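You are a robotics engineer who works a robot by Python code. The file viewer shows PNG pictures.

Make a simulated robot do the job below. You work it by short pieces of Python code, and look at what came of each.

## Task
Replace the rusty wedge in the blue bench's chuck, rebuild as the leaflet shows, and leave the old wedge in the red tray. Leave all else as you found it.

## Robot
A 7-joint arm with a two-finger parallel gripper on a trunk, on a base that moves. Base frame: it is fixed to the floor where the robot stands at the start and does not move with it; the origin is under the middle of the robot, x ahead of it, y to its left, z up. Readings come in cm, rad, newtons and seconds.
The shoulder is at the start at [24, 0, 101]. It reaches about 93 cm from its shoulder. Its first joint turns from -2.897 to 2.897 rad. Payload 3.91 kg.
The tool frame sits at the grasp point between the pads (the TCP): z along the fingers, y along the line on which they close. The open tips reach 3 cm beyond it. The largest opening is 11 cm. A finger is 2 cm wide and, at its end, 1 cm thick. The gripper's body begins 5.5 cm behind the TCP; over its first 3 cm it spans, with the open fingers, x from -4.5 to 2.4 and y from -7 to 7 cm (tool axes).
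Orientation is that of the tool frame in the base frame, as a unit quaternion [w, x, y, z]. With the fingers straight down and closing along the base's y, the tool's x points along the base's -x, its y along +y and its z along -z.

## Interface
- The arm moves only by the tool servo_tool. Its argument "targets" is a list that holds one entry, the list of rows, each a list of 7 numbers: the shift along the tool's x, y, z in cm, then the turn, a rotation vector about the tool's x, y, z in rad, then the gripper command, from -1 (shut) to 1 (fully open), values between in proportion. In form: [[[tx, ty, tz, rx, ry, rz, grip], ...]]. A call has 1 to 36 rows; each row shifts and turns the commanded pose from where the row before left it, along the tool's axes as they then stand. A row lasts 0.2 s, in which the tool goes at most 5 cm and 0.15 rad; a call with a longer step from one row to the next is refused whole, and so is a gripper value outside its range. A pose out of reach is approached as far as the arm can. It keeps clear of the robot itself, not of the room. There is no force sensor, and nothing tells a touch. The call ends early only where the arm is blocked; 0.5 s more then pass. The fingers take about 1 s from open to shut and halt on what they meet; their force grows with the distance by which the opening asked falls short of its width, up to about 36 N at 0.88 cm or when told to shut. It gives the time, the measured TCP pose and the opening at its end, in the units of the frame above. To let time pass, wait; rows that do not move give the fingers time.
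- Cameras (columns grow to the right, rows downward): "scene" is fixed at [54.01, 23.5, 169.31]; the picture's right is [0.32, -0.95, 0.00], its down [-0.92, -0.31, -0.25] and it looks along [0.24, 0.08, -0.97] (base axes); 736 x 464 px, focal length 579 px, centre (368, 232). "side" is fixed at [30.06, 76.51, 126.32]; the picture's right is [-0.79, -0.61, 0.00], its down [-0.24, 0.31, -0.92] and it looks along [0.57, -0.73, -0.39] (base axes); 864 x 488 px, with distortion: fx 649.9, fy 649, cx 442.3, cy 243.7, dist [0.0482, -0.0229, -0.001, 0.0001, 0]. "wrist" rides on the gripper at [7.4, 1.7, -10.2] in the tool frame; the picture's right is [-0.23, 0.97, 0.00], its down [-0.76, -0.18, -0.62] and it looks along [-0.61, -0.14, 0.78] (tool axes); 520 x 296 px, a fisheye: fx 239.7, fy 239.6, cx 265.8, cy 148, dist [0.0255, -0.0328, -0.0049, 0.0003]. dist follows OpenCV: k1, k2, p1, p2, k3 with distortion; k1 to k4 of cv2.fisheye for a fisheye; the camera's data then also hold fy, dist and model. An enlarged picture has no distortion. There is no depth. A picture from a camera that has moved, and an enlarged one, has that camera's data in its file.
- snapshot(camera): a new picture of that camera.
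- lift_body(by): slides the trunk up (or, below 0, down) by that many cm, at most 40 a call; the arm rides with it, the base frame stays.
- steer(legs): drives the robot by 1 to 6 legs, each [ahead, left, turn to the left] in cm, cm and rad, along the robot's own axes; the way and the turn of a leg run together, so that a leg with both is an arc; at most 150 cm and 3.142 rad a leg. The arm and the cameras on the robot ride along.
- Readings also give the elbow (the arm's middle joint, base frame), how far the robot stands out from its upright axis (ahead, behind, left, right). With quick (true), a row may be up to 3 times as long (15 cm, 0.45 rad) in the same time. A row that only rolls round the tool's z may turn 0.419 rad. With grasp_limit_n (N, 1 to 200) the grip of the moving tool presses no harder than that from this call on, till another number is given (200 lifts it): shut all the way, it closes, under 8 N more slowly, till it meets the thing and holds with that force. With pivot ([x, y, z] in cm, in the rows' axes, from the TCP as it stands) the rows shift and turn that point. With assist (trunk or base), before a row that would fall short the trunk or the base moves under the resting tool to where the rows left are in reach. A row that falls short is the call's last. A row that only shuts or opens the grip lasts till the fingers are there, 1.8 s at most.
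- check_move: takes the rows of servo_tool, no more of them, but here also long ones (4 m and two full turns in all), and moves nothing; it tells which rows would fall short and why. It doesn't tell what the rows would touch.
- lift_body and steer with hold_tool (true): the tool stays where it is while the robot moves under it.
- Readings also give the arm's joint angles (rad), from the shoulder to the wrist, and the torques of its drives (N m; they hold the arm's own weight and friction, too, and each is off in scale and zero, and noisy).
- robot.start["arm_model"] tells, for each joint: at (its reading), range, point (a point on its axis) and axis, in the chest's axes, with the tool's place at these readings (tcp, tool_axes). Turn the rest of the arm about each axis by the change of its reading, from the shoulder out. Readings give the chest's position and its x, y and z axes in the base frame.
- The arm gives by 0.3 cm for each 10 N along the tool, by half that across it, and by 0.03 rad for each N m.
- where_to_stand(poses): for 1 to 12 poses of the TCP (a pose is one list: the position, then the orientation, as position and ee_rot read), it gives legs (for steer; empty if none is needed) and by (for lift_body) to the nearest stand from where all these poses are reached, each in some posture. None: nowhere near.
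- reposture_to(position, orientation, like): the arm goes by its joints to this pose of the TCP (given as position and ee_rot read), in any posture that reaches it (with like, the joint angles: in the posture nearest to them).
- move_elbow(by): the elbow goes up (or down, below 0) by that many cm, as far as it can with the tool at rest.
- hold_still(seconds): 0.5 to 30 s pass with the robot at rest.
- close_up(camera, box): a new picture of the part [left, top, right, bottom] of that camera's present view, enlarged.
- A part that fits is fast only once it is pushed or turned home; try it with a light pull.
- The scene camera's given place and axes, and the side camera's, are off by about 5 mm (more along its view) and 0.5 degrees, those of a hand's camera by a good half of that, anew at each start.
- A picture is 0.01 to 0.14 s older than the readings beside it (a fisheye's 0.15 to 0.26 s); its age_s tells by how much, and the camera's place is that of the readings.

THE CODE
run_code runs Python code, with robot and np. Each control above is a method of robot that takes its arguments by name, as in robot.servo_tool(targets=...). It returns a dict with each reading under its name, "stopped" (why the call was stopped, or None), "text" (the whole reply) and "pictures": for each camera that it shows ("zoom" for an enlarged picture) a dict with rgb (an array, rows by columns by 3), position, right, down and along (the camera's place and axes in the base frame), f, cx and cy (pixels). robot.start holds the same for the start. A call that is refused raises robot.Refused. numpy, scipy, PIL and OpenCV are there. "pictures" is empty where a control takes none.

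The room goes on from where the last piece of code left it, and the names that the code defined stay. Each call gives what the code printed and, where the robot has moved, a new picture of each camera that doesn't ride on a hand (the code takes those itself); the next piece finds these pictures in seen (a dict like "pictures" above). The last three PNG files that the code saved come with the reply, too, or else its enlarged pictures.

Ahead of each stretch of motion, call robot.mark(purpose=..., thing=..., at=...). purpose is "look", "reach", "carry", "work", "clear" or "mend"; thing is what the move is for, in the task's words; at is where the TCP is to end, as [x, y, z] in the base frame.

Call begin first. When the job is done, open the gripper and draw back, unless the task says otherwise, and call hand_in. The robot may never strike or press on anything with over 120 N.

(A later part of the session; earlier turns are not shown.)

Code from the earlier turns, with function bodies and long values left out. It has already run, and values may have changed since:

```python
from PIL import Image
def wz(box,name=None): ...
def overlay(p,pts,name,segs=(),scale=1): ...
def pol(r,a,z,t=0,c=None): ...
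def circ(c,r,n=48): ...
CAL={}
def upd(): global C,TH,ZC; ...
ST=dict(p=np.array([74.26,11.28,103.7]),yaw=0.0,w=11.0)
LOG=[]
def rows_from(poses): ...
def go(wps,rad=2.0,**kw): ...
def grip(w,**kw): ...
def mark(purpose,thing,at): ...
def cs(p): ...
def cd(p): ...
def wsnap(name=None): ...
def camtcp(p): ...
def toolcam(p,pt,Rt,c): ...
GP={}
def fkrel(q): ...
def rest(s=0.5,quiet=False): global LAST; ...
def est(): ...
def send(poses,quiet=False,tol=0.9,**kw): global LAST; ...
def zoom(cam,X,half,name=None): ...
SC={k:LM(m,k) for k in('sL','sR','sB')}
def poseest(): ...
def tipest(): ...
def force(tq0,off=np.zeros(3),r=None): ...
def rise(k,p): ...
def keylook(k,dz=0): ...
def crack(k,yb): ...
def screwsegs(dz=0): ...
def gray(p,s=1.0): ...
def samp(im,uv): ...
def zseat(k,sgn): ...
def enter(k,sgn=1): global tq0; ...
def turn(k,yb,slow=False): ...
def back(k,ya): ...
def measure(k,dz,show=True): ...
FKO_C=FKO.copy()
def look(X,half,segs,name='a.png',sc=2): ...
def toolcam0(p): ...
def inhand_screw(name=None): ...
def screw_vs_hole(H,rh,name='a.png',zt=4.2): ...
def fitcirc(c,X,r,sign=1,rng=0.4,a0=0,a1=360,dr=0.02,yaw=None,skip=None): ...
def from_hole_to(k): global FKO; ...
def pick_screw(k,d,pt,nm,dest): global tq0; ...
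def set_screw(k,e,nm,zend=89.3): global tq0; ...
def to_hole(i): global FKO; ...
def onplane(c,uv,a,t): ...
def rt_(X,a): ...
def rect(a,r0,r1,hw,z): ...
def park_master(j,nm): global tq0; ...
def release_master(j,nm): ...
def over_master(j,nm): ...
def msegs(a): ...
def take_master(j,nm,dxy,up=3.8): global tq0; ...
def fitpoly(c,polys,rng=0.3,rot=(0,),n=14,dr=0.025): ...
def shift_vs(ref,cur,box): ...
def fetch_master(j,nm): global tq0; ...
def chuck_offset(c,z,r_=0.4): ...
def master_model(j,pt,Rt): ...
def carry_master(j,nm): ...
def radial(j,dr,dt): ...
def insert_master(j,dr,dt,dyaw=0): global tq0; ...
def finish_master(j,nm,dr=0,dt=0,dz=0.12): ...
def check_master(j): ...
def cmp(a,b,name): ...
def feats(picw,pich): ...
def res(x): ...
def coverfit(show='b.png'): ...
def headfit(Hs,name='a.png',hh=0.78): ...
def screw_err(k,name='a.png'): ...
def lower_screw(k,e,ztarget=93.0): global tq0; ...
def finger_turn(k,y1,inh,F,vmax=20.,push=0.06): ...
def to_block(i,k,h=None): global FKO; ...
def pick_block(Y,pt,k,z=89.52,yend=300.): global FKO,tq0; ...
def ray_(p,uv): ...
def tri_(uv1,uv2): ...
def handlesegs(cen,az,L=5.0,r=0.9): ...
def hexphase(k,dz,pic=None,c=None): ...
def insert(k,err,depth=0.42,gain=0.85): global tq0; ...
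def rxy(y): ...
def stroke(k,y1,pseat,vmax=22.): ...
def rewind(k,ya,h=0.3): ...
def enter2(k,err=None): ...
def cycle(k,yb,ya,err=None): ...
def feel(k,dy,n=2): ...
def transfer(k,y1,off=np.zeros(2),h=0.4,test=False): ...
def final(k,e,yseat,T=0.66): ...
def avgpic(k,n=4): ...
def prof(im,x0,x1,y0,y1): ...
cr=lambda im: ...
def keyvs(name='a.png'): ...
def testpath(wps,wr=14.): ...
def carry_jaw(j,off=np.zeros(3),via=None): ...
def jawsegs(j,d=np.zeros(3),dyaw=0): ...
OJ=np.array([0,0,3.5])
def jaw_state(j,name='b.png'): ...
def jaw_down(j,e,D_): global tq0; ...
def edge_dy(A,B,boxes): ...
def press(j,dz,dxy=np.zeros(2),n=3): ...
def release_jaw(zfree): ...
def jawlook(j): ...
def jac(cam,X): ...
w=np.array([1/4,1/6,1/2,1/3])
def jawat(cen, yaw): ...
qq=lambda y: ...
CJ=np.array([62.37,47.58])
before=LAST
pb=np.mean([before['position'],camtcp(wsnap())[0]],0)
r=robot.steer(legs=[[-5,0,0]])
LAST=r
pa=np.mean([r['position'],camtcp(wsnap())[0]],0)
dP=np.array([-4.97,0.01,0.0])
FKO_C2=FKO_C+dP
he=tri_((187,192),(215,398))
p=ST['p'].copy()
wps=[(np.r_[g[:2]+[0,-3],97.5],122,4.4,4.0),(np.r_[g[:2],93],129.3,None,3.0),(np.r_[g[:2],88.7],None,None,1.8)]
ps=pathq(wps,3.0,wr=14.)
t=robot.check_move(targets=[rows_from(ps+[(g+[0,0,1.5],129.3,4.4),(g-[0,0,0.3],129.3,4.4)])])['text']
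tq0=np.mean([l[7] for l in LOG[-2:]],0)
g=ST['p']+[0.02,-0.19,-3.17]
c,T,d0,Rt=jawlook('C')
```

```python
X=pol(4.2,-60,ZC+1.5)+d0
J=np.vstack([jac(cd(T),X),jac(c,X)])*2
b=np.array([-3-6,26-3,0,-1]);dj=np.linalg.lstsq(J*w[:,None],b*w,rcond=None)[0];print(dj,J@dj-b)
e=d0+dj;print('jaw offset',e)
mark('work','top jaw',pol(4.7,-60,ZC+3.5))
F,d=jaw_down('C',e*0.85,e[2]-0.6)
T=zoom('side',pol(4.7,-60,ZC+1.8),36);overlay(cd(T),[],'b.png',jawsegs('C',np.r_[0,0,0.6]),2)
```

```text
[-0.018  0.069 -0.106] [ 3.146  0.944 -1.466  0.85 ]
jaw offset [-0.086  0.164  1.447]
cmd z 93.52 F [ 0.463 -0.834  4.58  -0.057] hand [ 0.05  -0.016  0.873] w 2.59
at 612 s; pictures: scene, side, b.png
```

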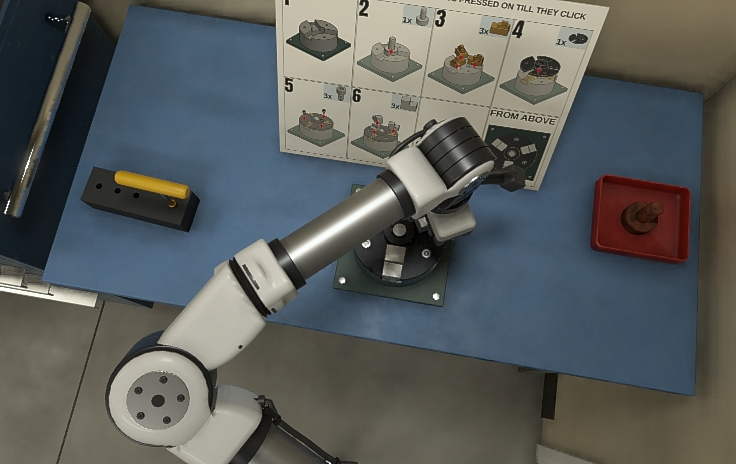

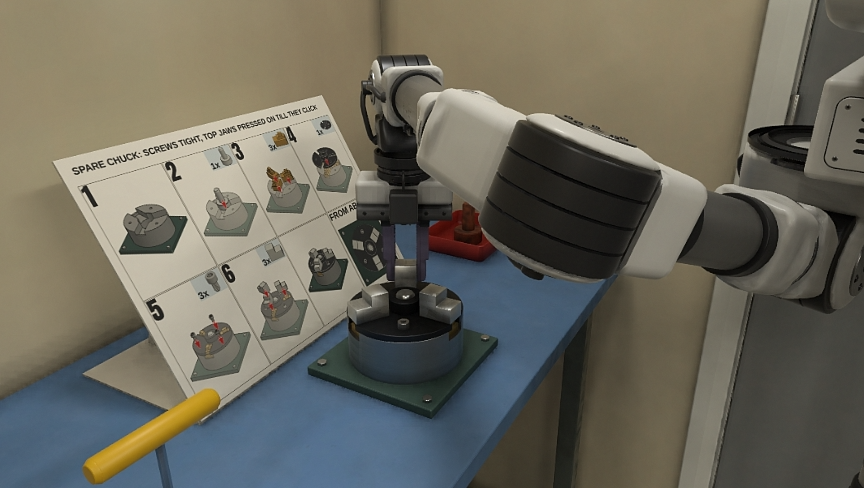

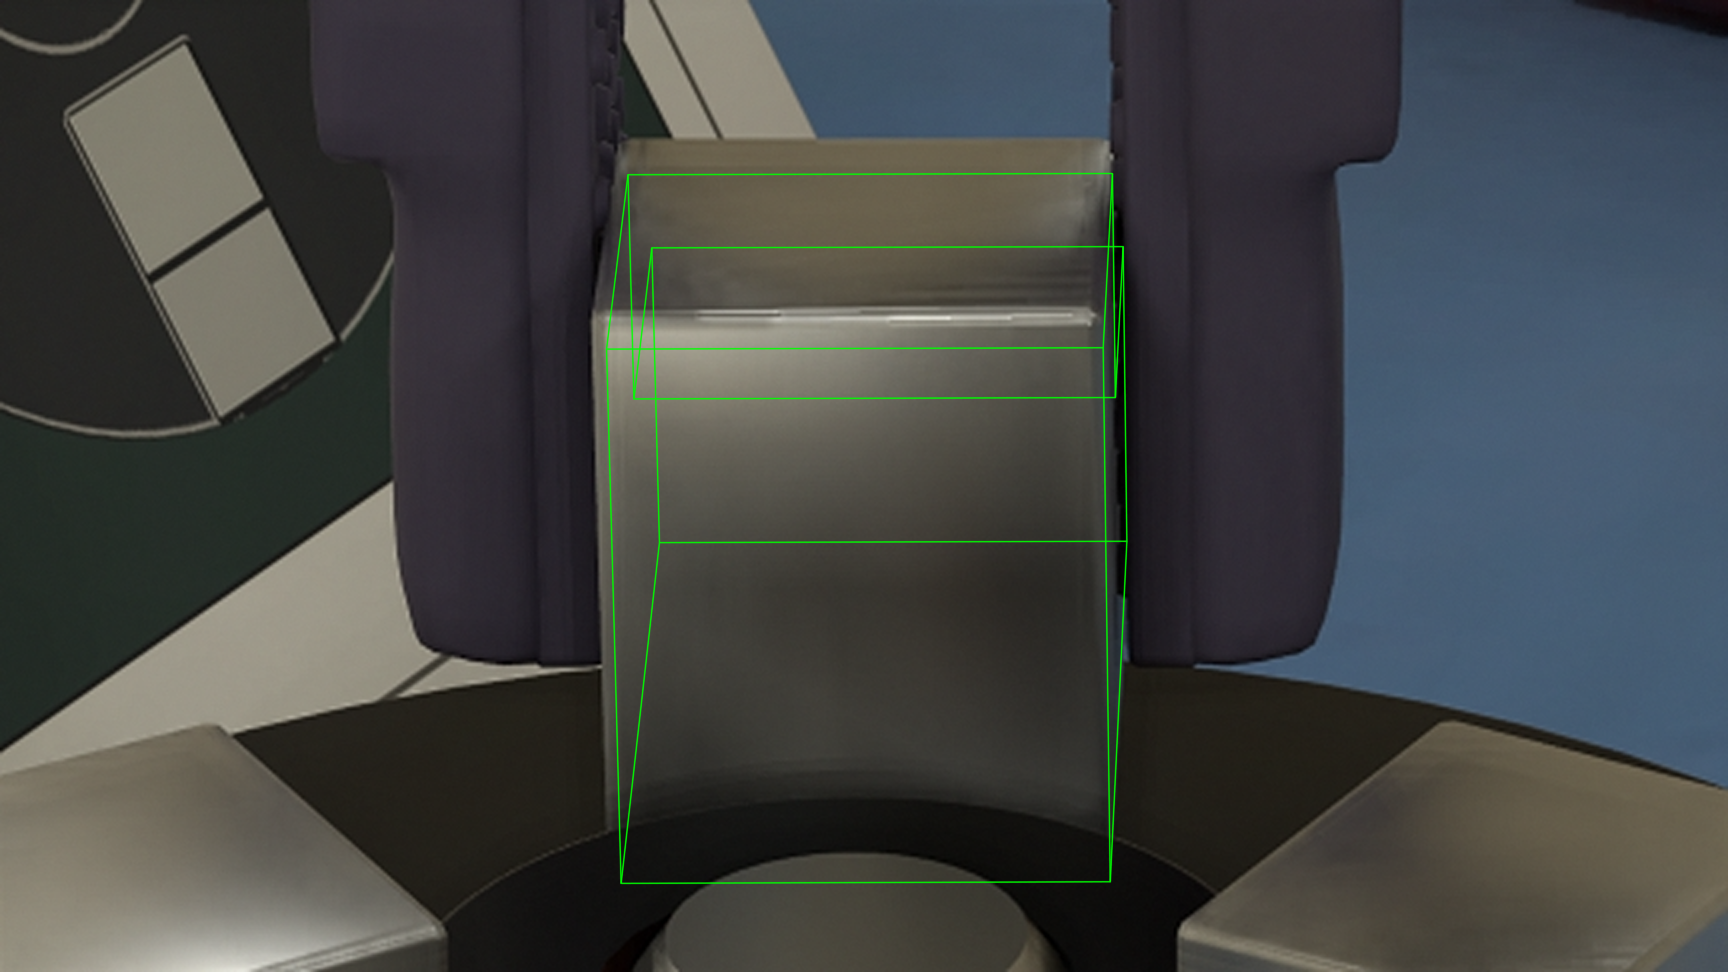

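```python
c,T,d0,Rt=jawlook('C')
pt,Rt=poseest()
cur=wz([215,55,315,125]);c3=toolcam(cur,pt,Rt,CAL['c']['wrist'])
q=dict(c3);q['rgb']=(np.asarray(c3['rgb'])/255.)**0.5*255
overlay(q,[],'c.png',jawsegs('C',d0)+[rect(-60,2.8,6.35,0.78,0.0),rect(-60,2.8,6.35,0.78,-0.85),circ(pol(0,0,ZC-0.05),6.87,96)],2)
```

```text
hand [ 0.05  -0.016  0.873]
at 612 s; pictures: a.png, b.png, c.png
```

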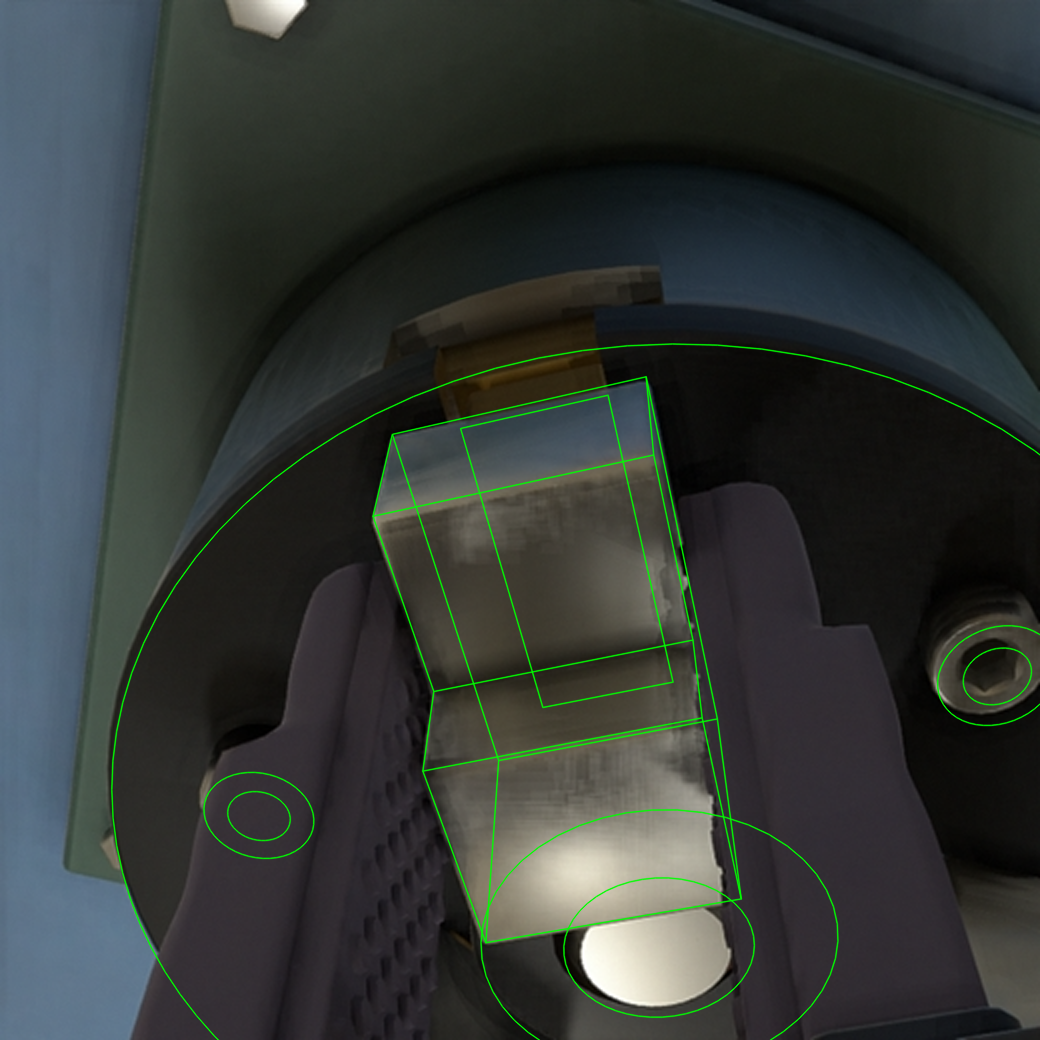

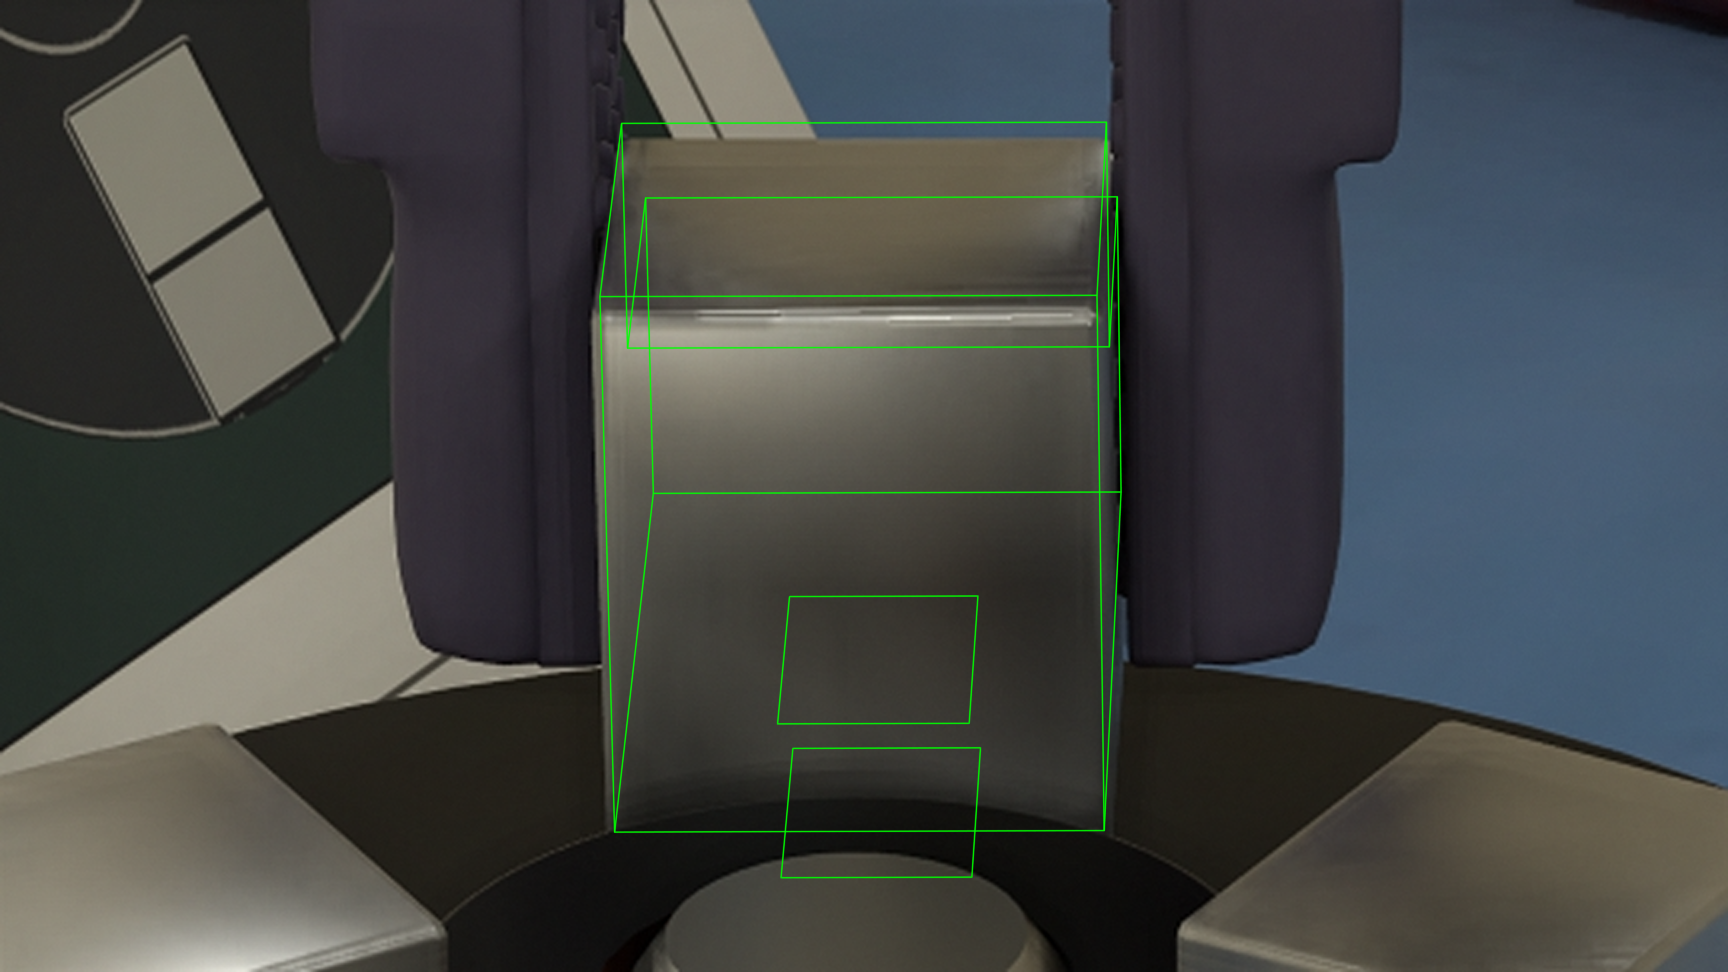

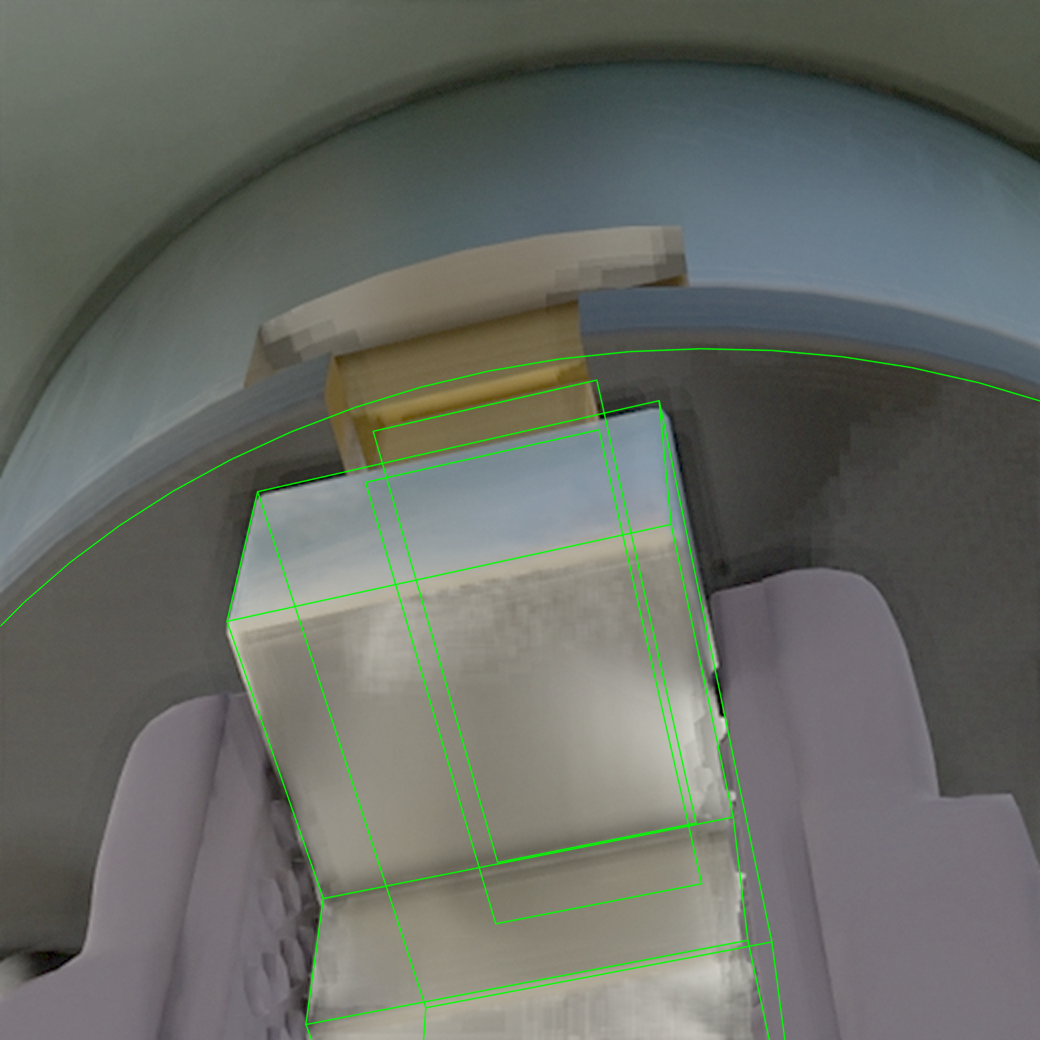

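```python
rest();print(force(tq0,OJ))
c,T,d0,Rt=jawlook('C')
pt,Rt=poseest()
cur=wz([215,55,315,125]);c3=toolcam(cur,pt,Rt,CAL['c']['wrist'])
q=dict(c3);q['rgb']=(np.asarray(c3['rgb'])/255.)**0.5*255
overlay(q,[],'c.png',jawsegs('C',d0)+[rect(-60,2.8,6.35,0.78,0.0),rect(-60,2.8,6.35,0.78,-0.85),circ(pol(0,0,ZC-0.05),6.87,96)],2)
```

```text
rest t 612.0 err [-0.087  0.314  0.278] [-0.002 -0.008 -0.007] w 2.59 q [-1.401, 1.897, 1.405, 2.033, 1.208, 1.56, 0.237] tq [-1.57, 12.88, -7.84, -2.57, 0.04, 0.35, 0.03]
[ 1.452 -1.206  3.567 -0.01 ]
hand [ 0.076 -0.037  0.85 ]
at 612 s; pictures: scene, side, a.png, b.png, c.png
```

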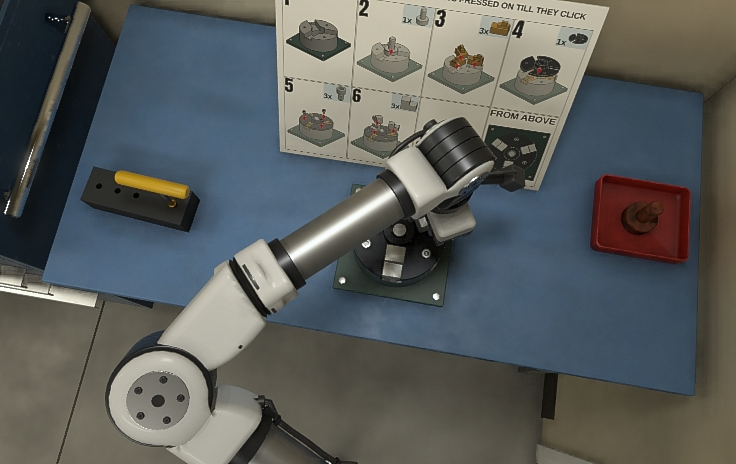

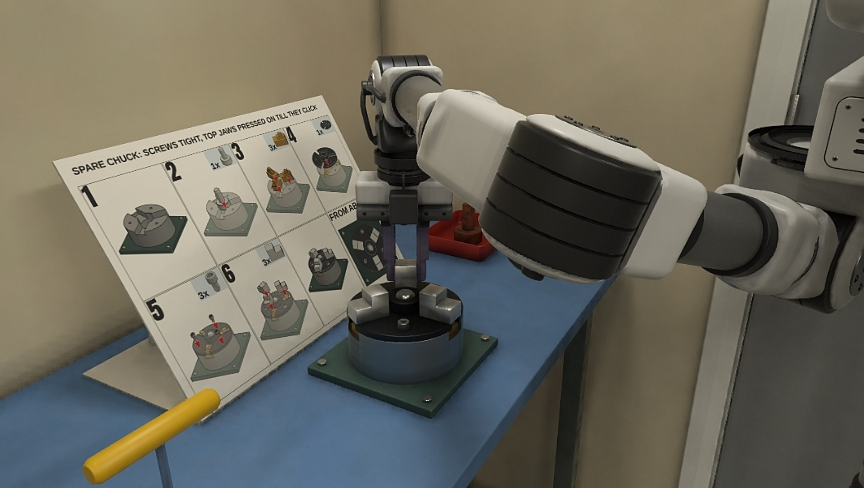

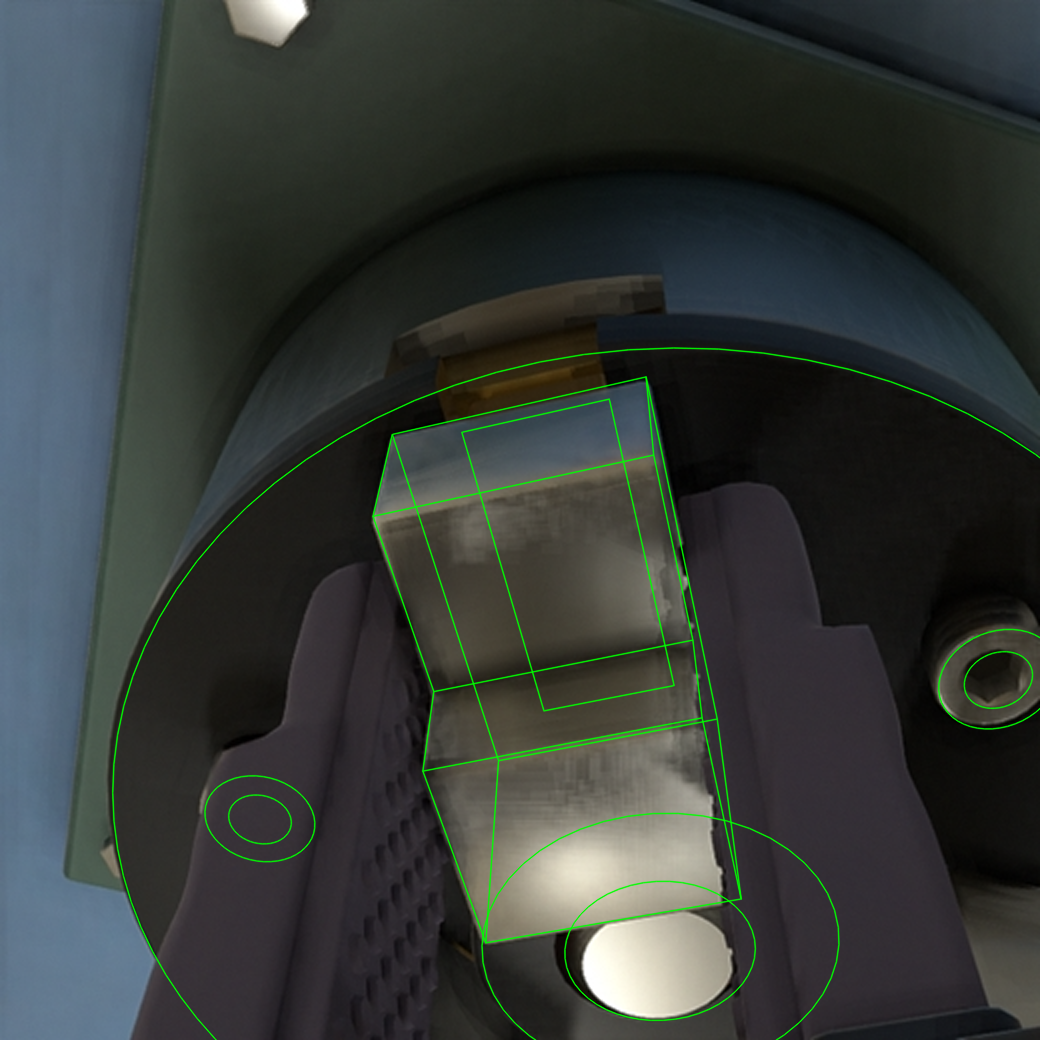

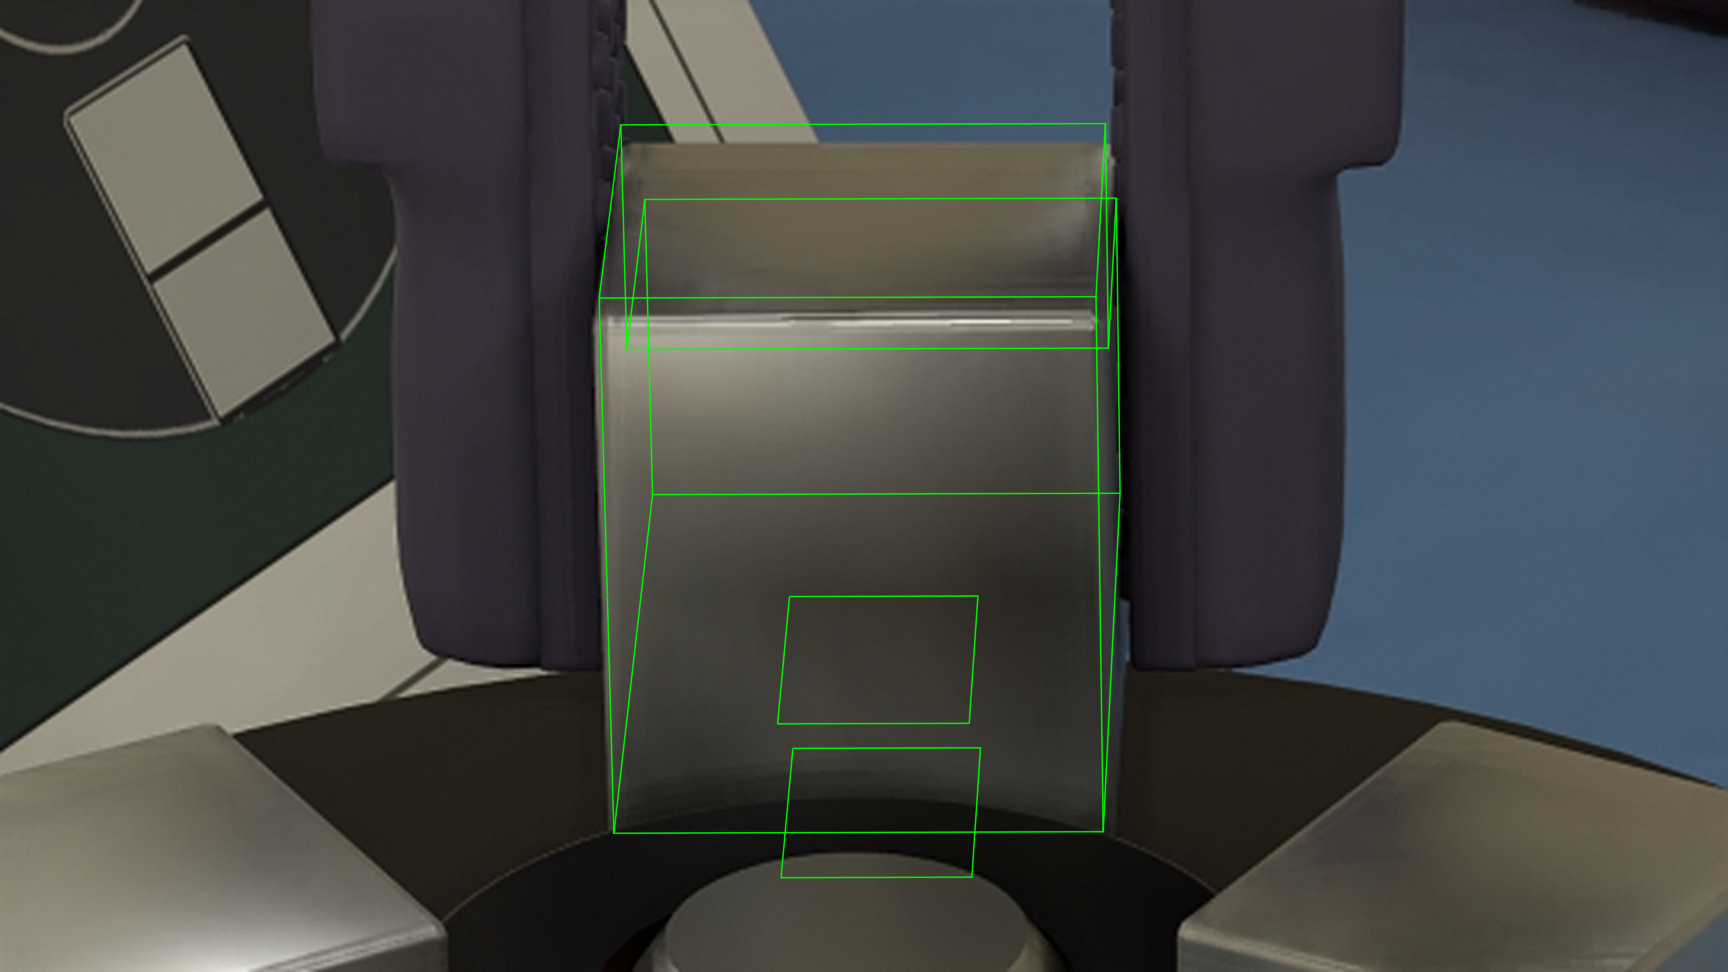

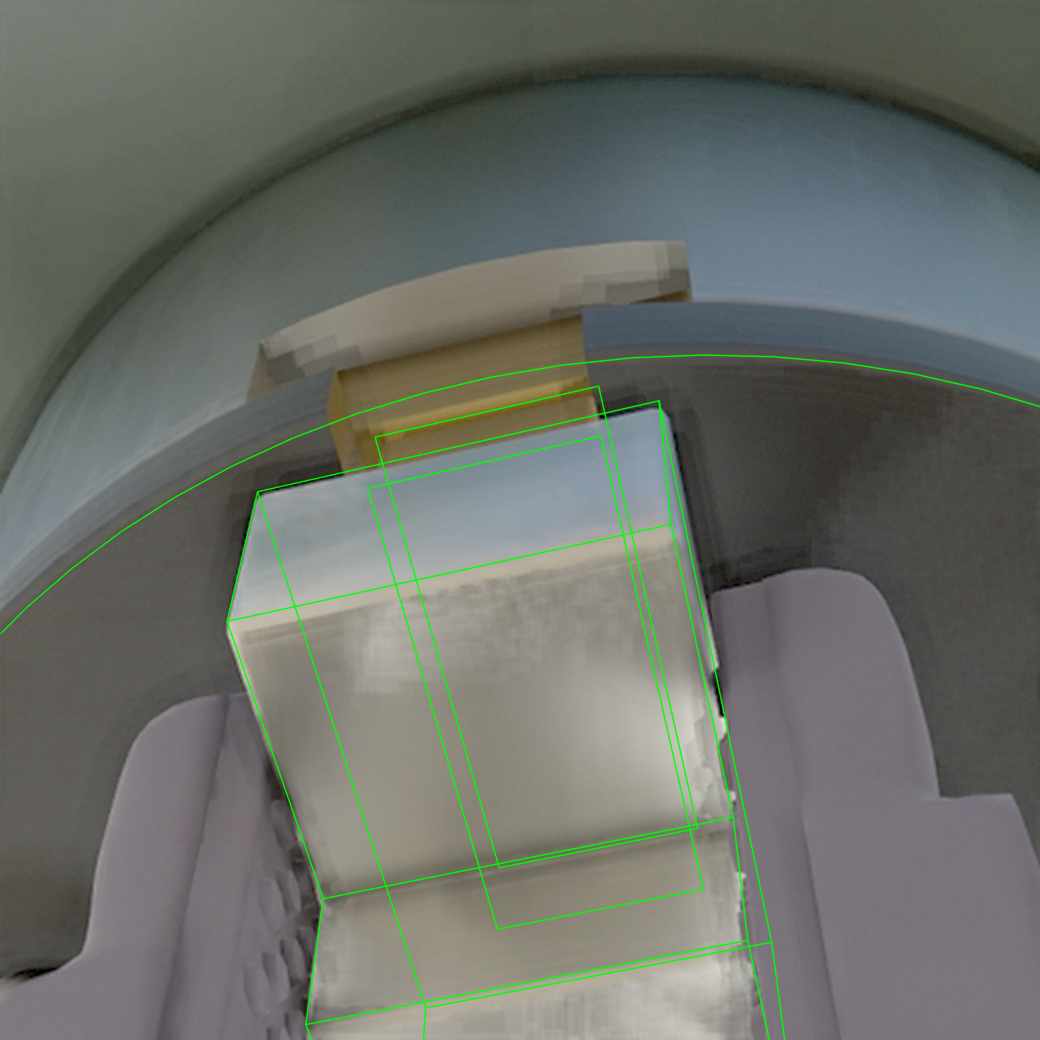

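```python
out_=np.array([0.629,-0.777]);rgt=np.array([-0.777,-0.629])
F,d=press('C',0.04,out_*0.12+rgt*0.02,2)
T=zoom('side',pol(4.7,-60,ZC+1.8),36);overlay(cd(T),[],'b.png',jawsegs('C',np.r_[0,0,0.6]),2)
```

```text
cmd z 93.48 F [-0.231 -0.353  1.274 -0.063] hand [ 0.03  -0.067  0.539] w 2.59
at 613 s; pictures: scene, side, b.png
```

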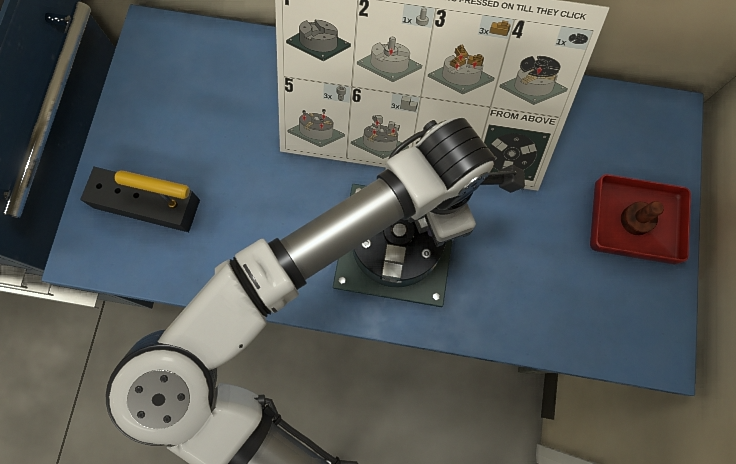

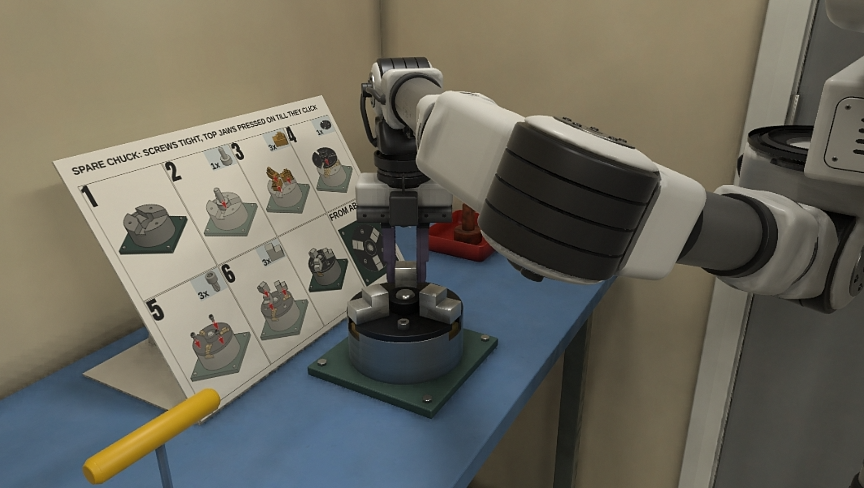

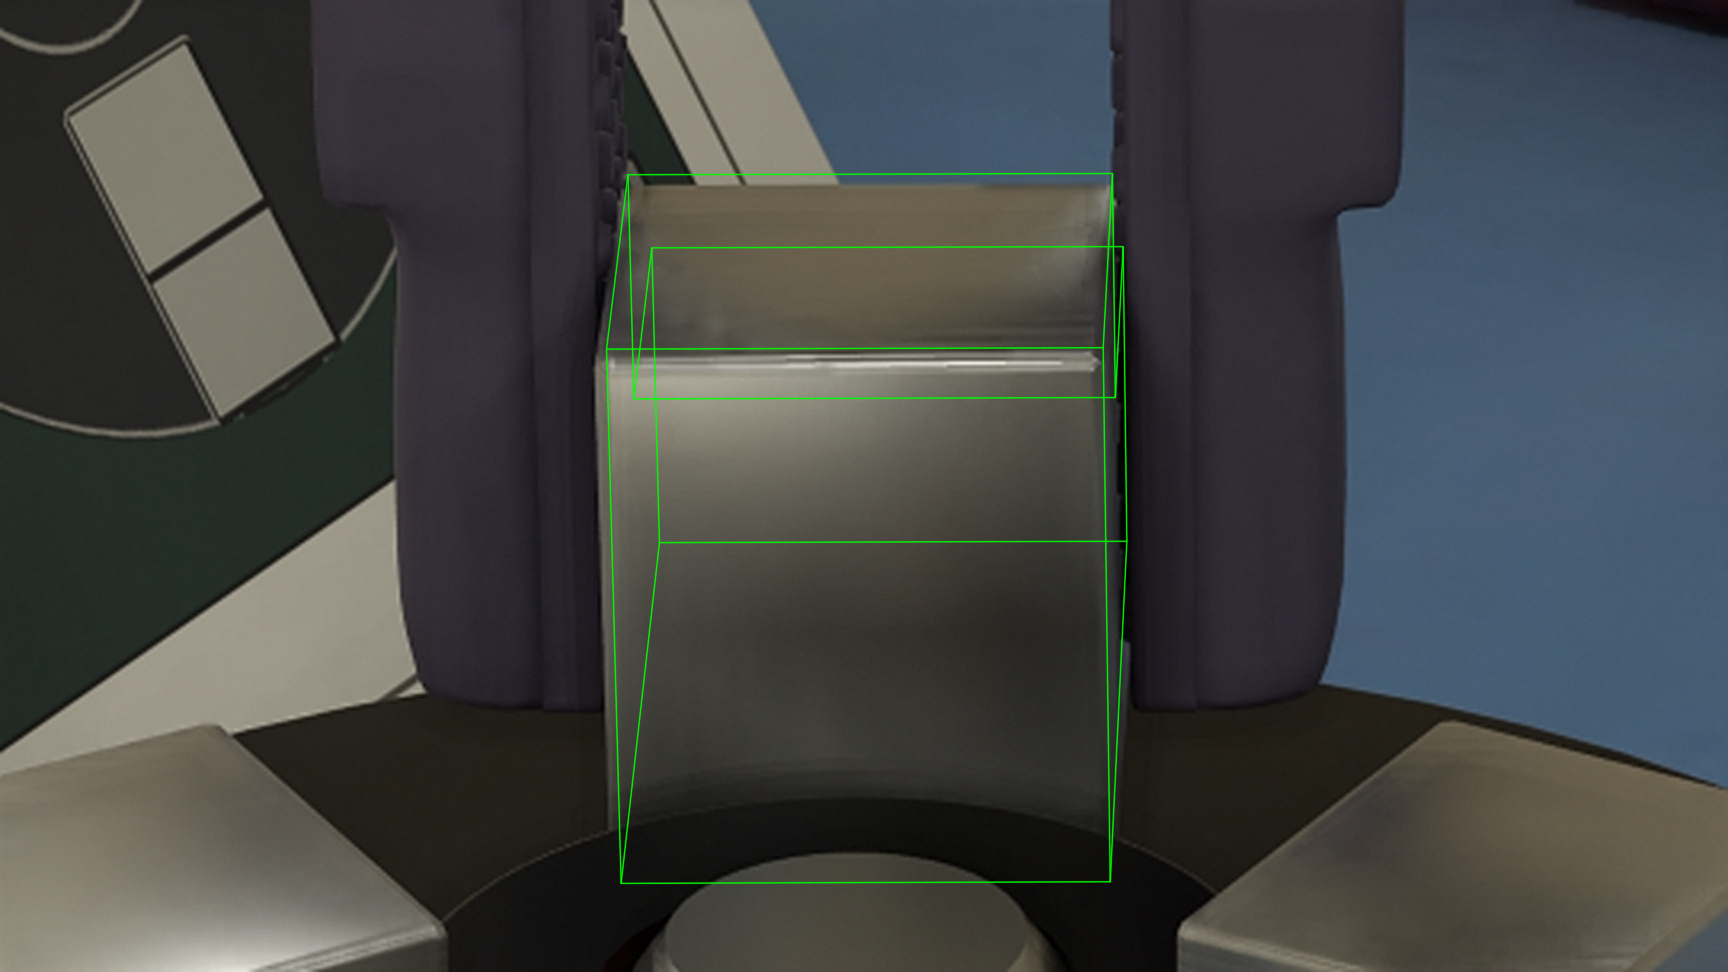

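```python
z0=ST['p'][2]
F,d=press('C',1.42,np.zeros(2),5)
Ta=zoom('side',pol(4.7,-60,ZC+1.8),36);overlay(cd(Ta),[],'a.png',jawsegs('C'),2)
if F[2]<33:
    p=ST['p'].copy();send([(np.r_[p[:2],z0-a],ST['yaw'],0) for a in(0.95,0.55,0.32,0.2)],quiet=True,tol=1.6);F,d=jaw_state('C')
    Tb=zoom('side',pol(4.7,-60,ZC+1.8),36);overlay(cd(Tb),[],'b.png',jawsegs('C'),2)
    print(edge_dy(Ta,Tb,[(460,520,110,160)]))
```

```text
cmd z 92.06 F [-0.346  0.582 21.284 -0.007] hand [ 0.069 -0.068  0.076] w 2.59
cmd z 93.28 F [  0.56   -0.361 -11.213  -0.058] hand [-0.01  -0.066  0.104] w 2.59
[np.float64(-3.82)]
at 615 s; pictures: scene, side, a.png, b.png
```

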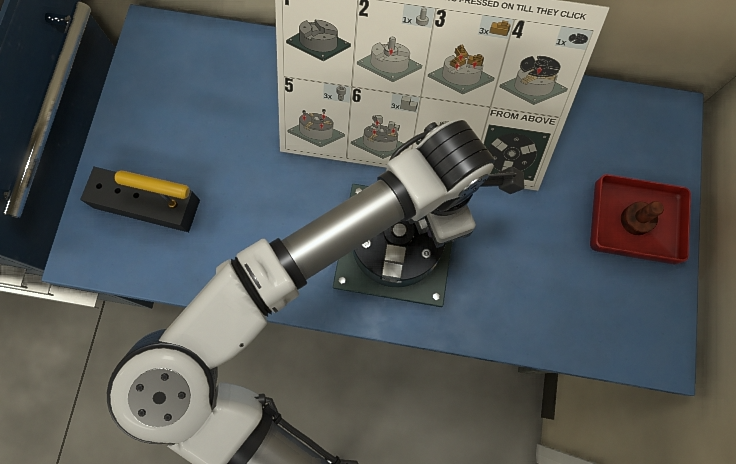

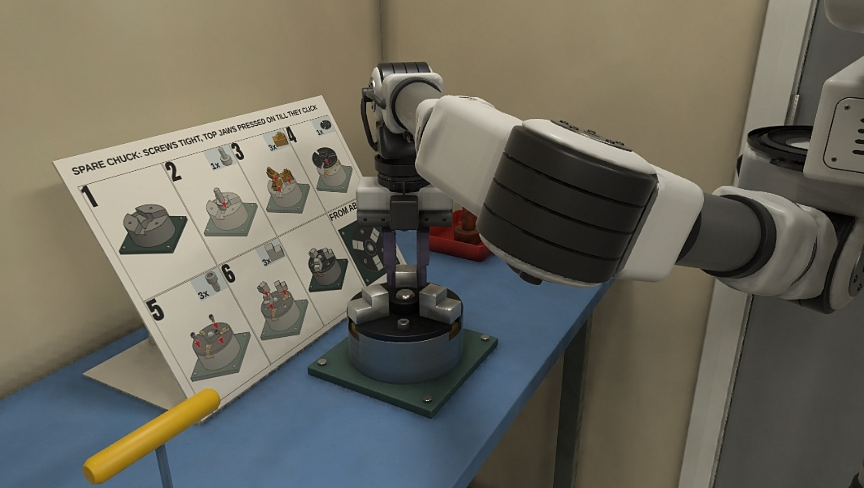

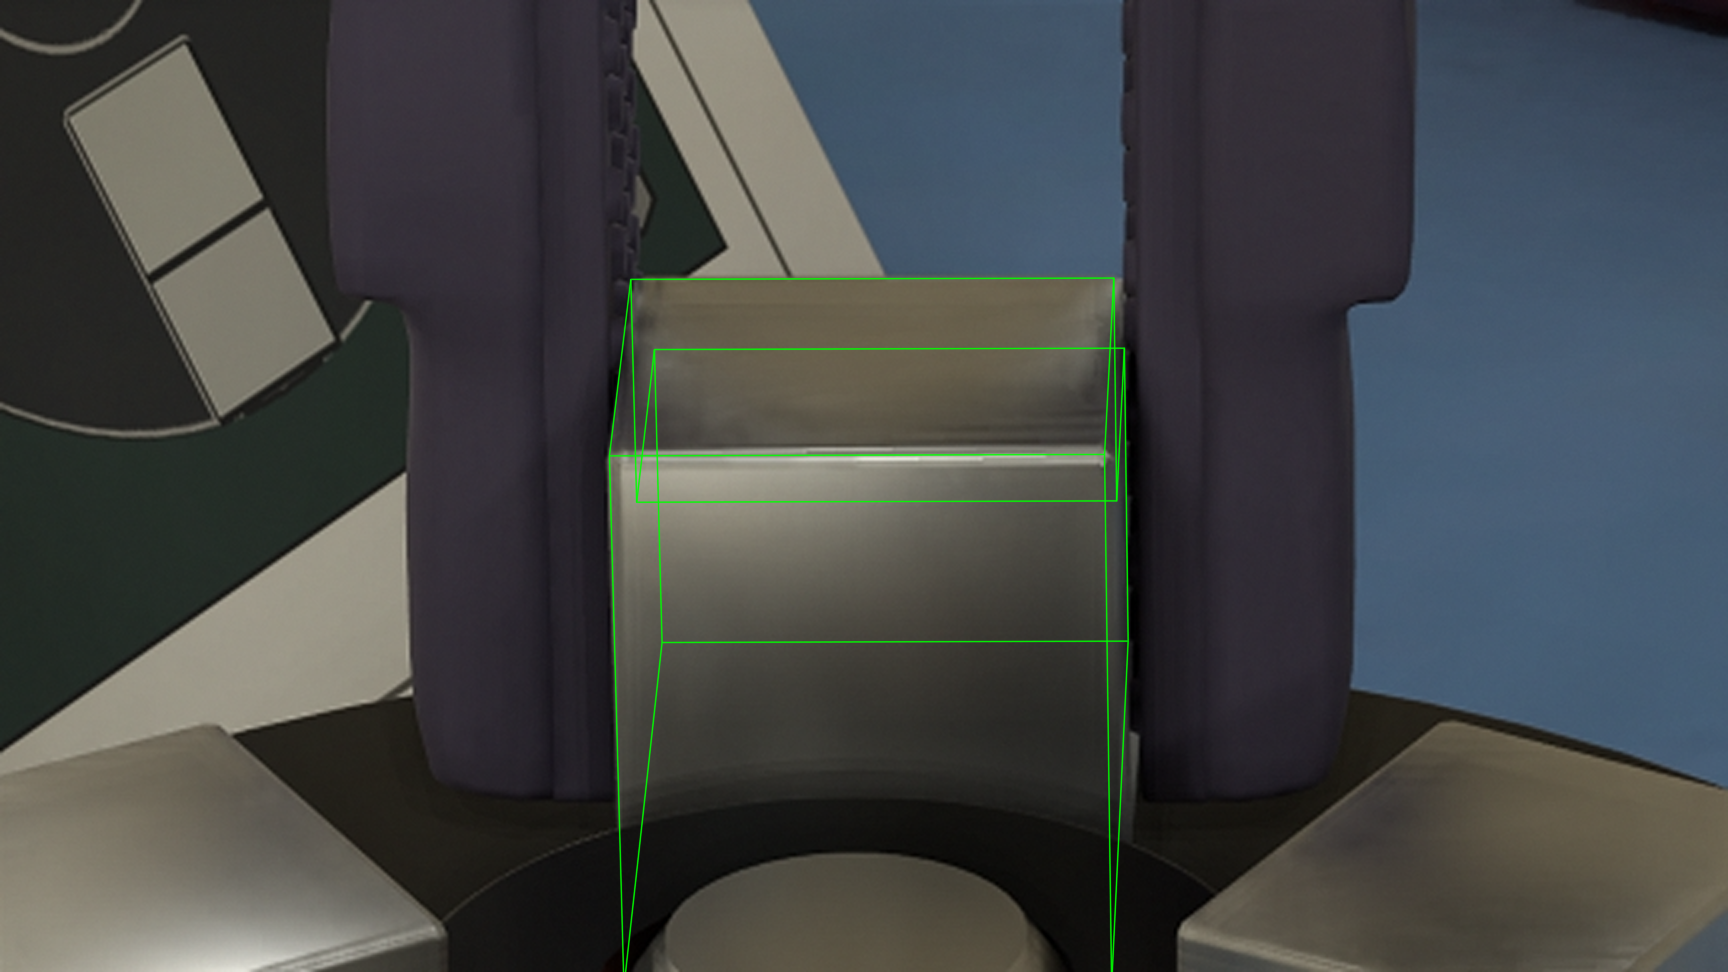

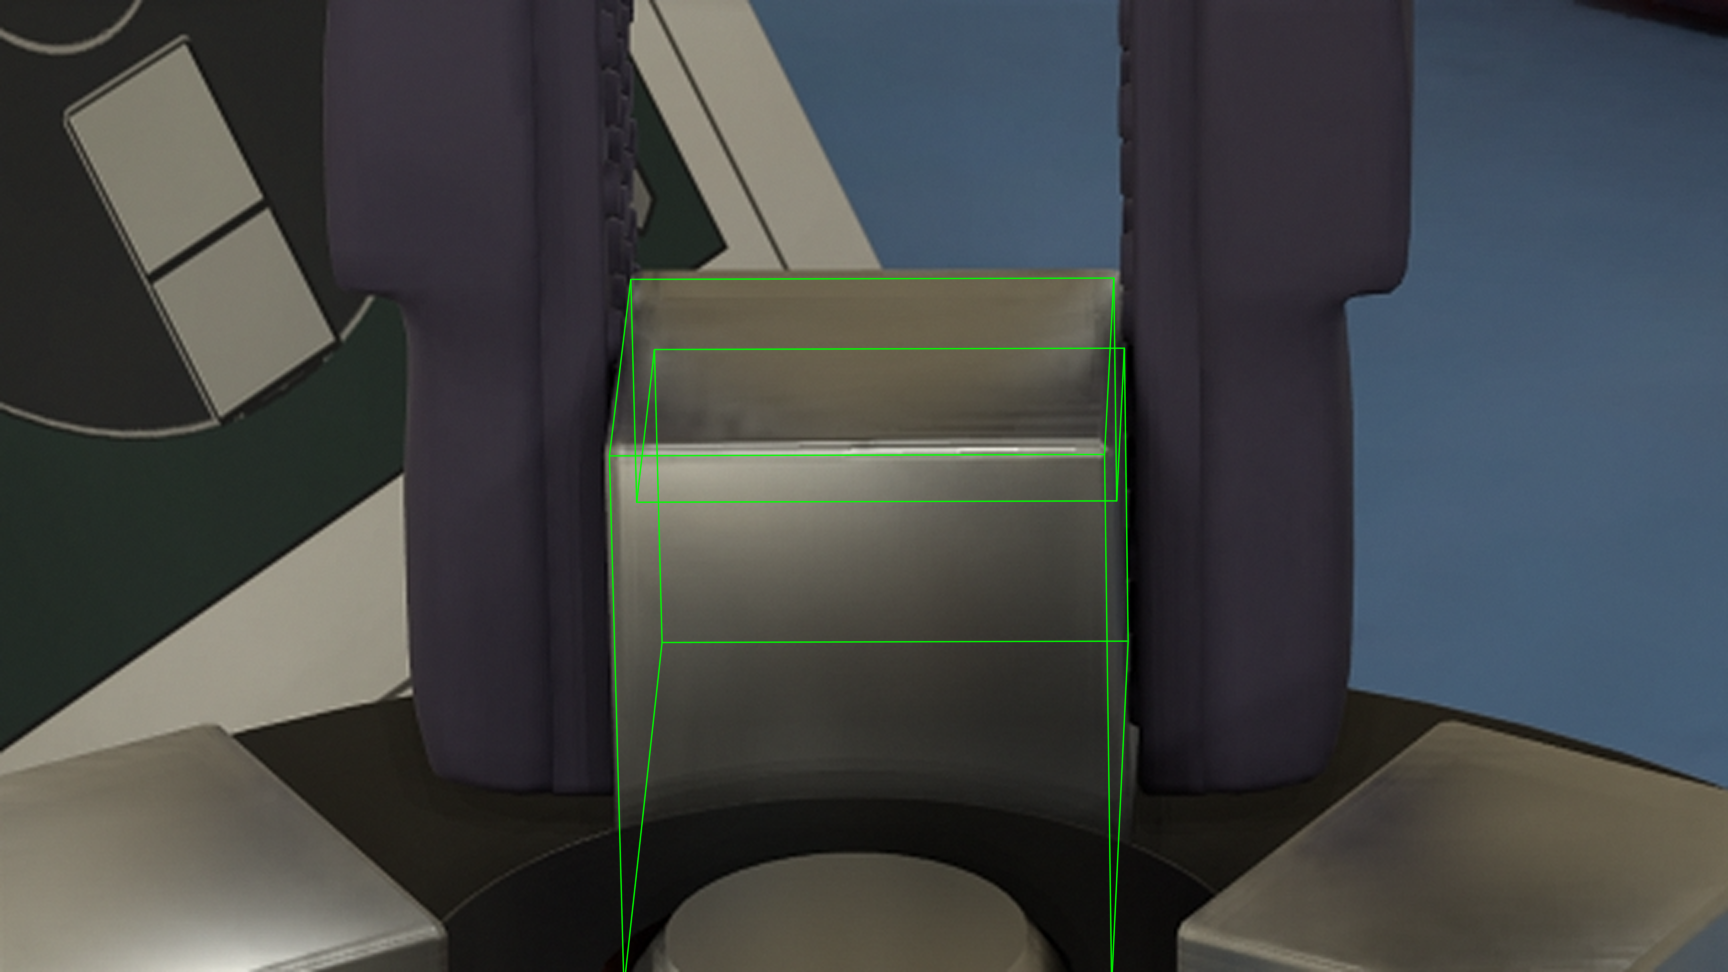

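```python
release_jaw(92.92)
p=ST['p'].copy();h=np.array([62.,39.,110.])
mark('clear','top jaw',h)
go([(p+[0,0,3.2],None,None,1.8),(p+[-0.5,0.5,8],None,6.0,3.2),(h,120,9.0,4.0)],rad=3.0);rest(quiet=True)
Sn=robot.snapshot(camera='scene')['pictures']['scene'];Dn=robot.snapshot(camera='side')['pictures']['side']
S_0=robot.start['pictures']['scene'];D_0=robot.start['pictures']['side']
Image.fromarray(np.hstack([S_0['rgb'],Sn['rgb']]).astype(np.uint8)).save('a.png')
T=zoom('scene',pol(0,0,ZC+1),66);overlay(cs(T),[],'b.png',jawsegs('A')[:2]+jawsegs('B')[:2]+jawsegs('C')[:2]+[circ(SC[k],0.635) for k in SC],2)
zoom('side',pol(0,0,ZC),90,'c.png')
```

```text
t 619.3 cmd [ 62.  39. 110.] 120.0 err [-0.15  0.37  0.2 ] [-0.    -0.004 -0.004] fk [-0.111  0.47   0.051] w 9.26 q [-1.946, 1.913, 1.002, 1.862, 1.037, 1.965, 0.927] tq [0.0, 13.99, -7.81, -3.86, -0.07, -0.04, 0.01] elb [29.23, 40.16, 114.76]
at 620 s; pictures: scene, side, a.png, b.png, c.png
```

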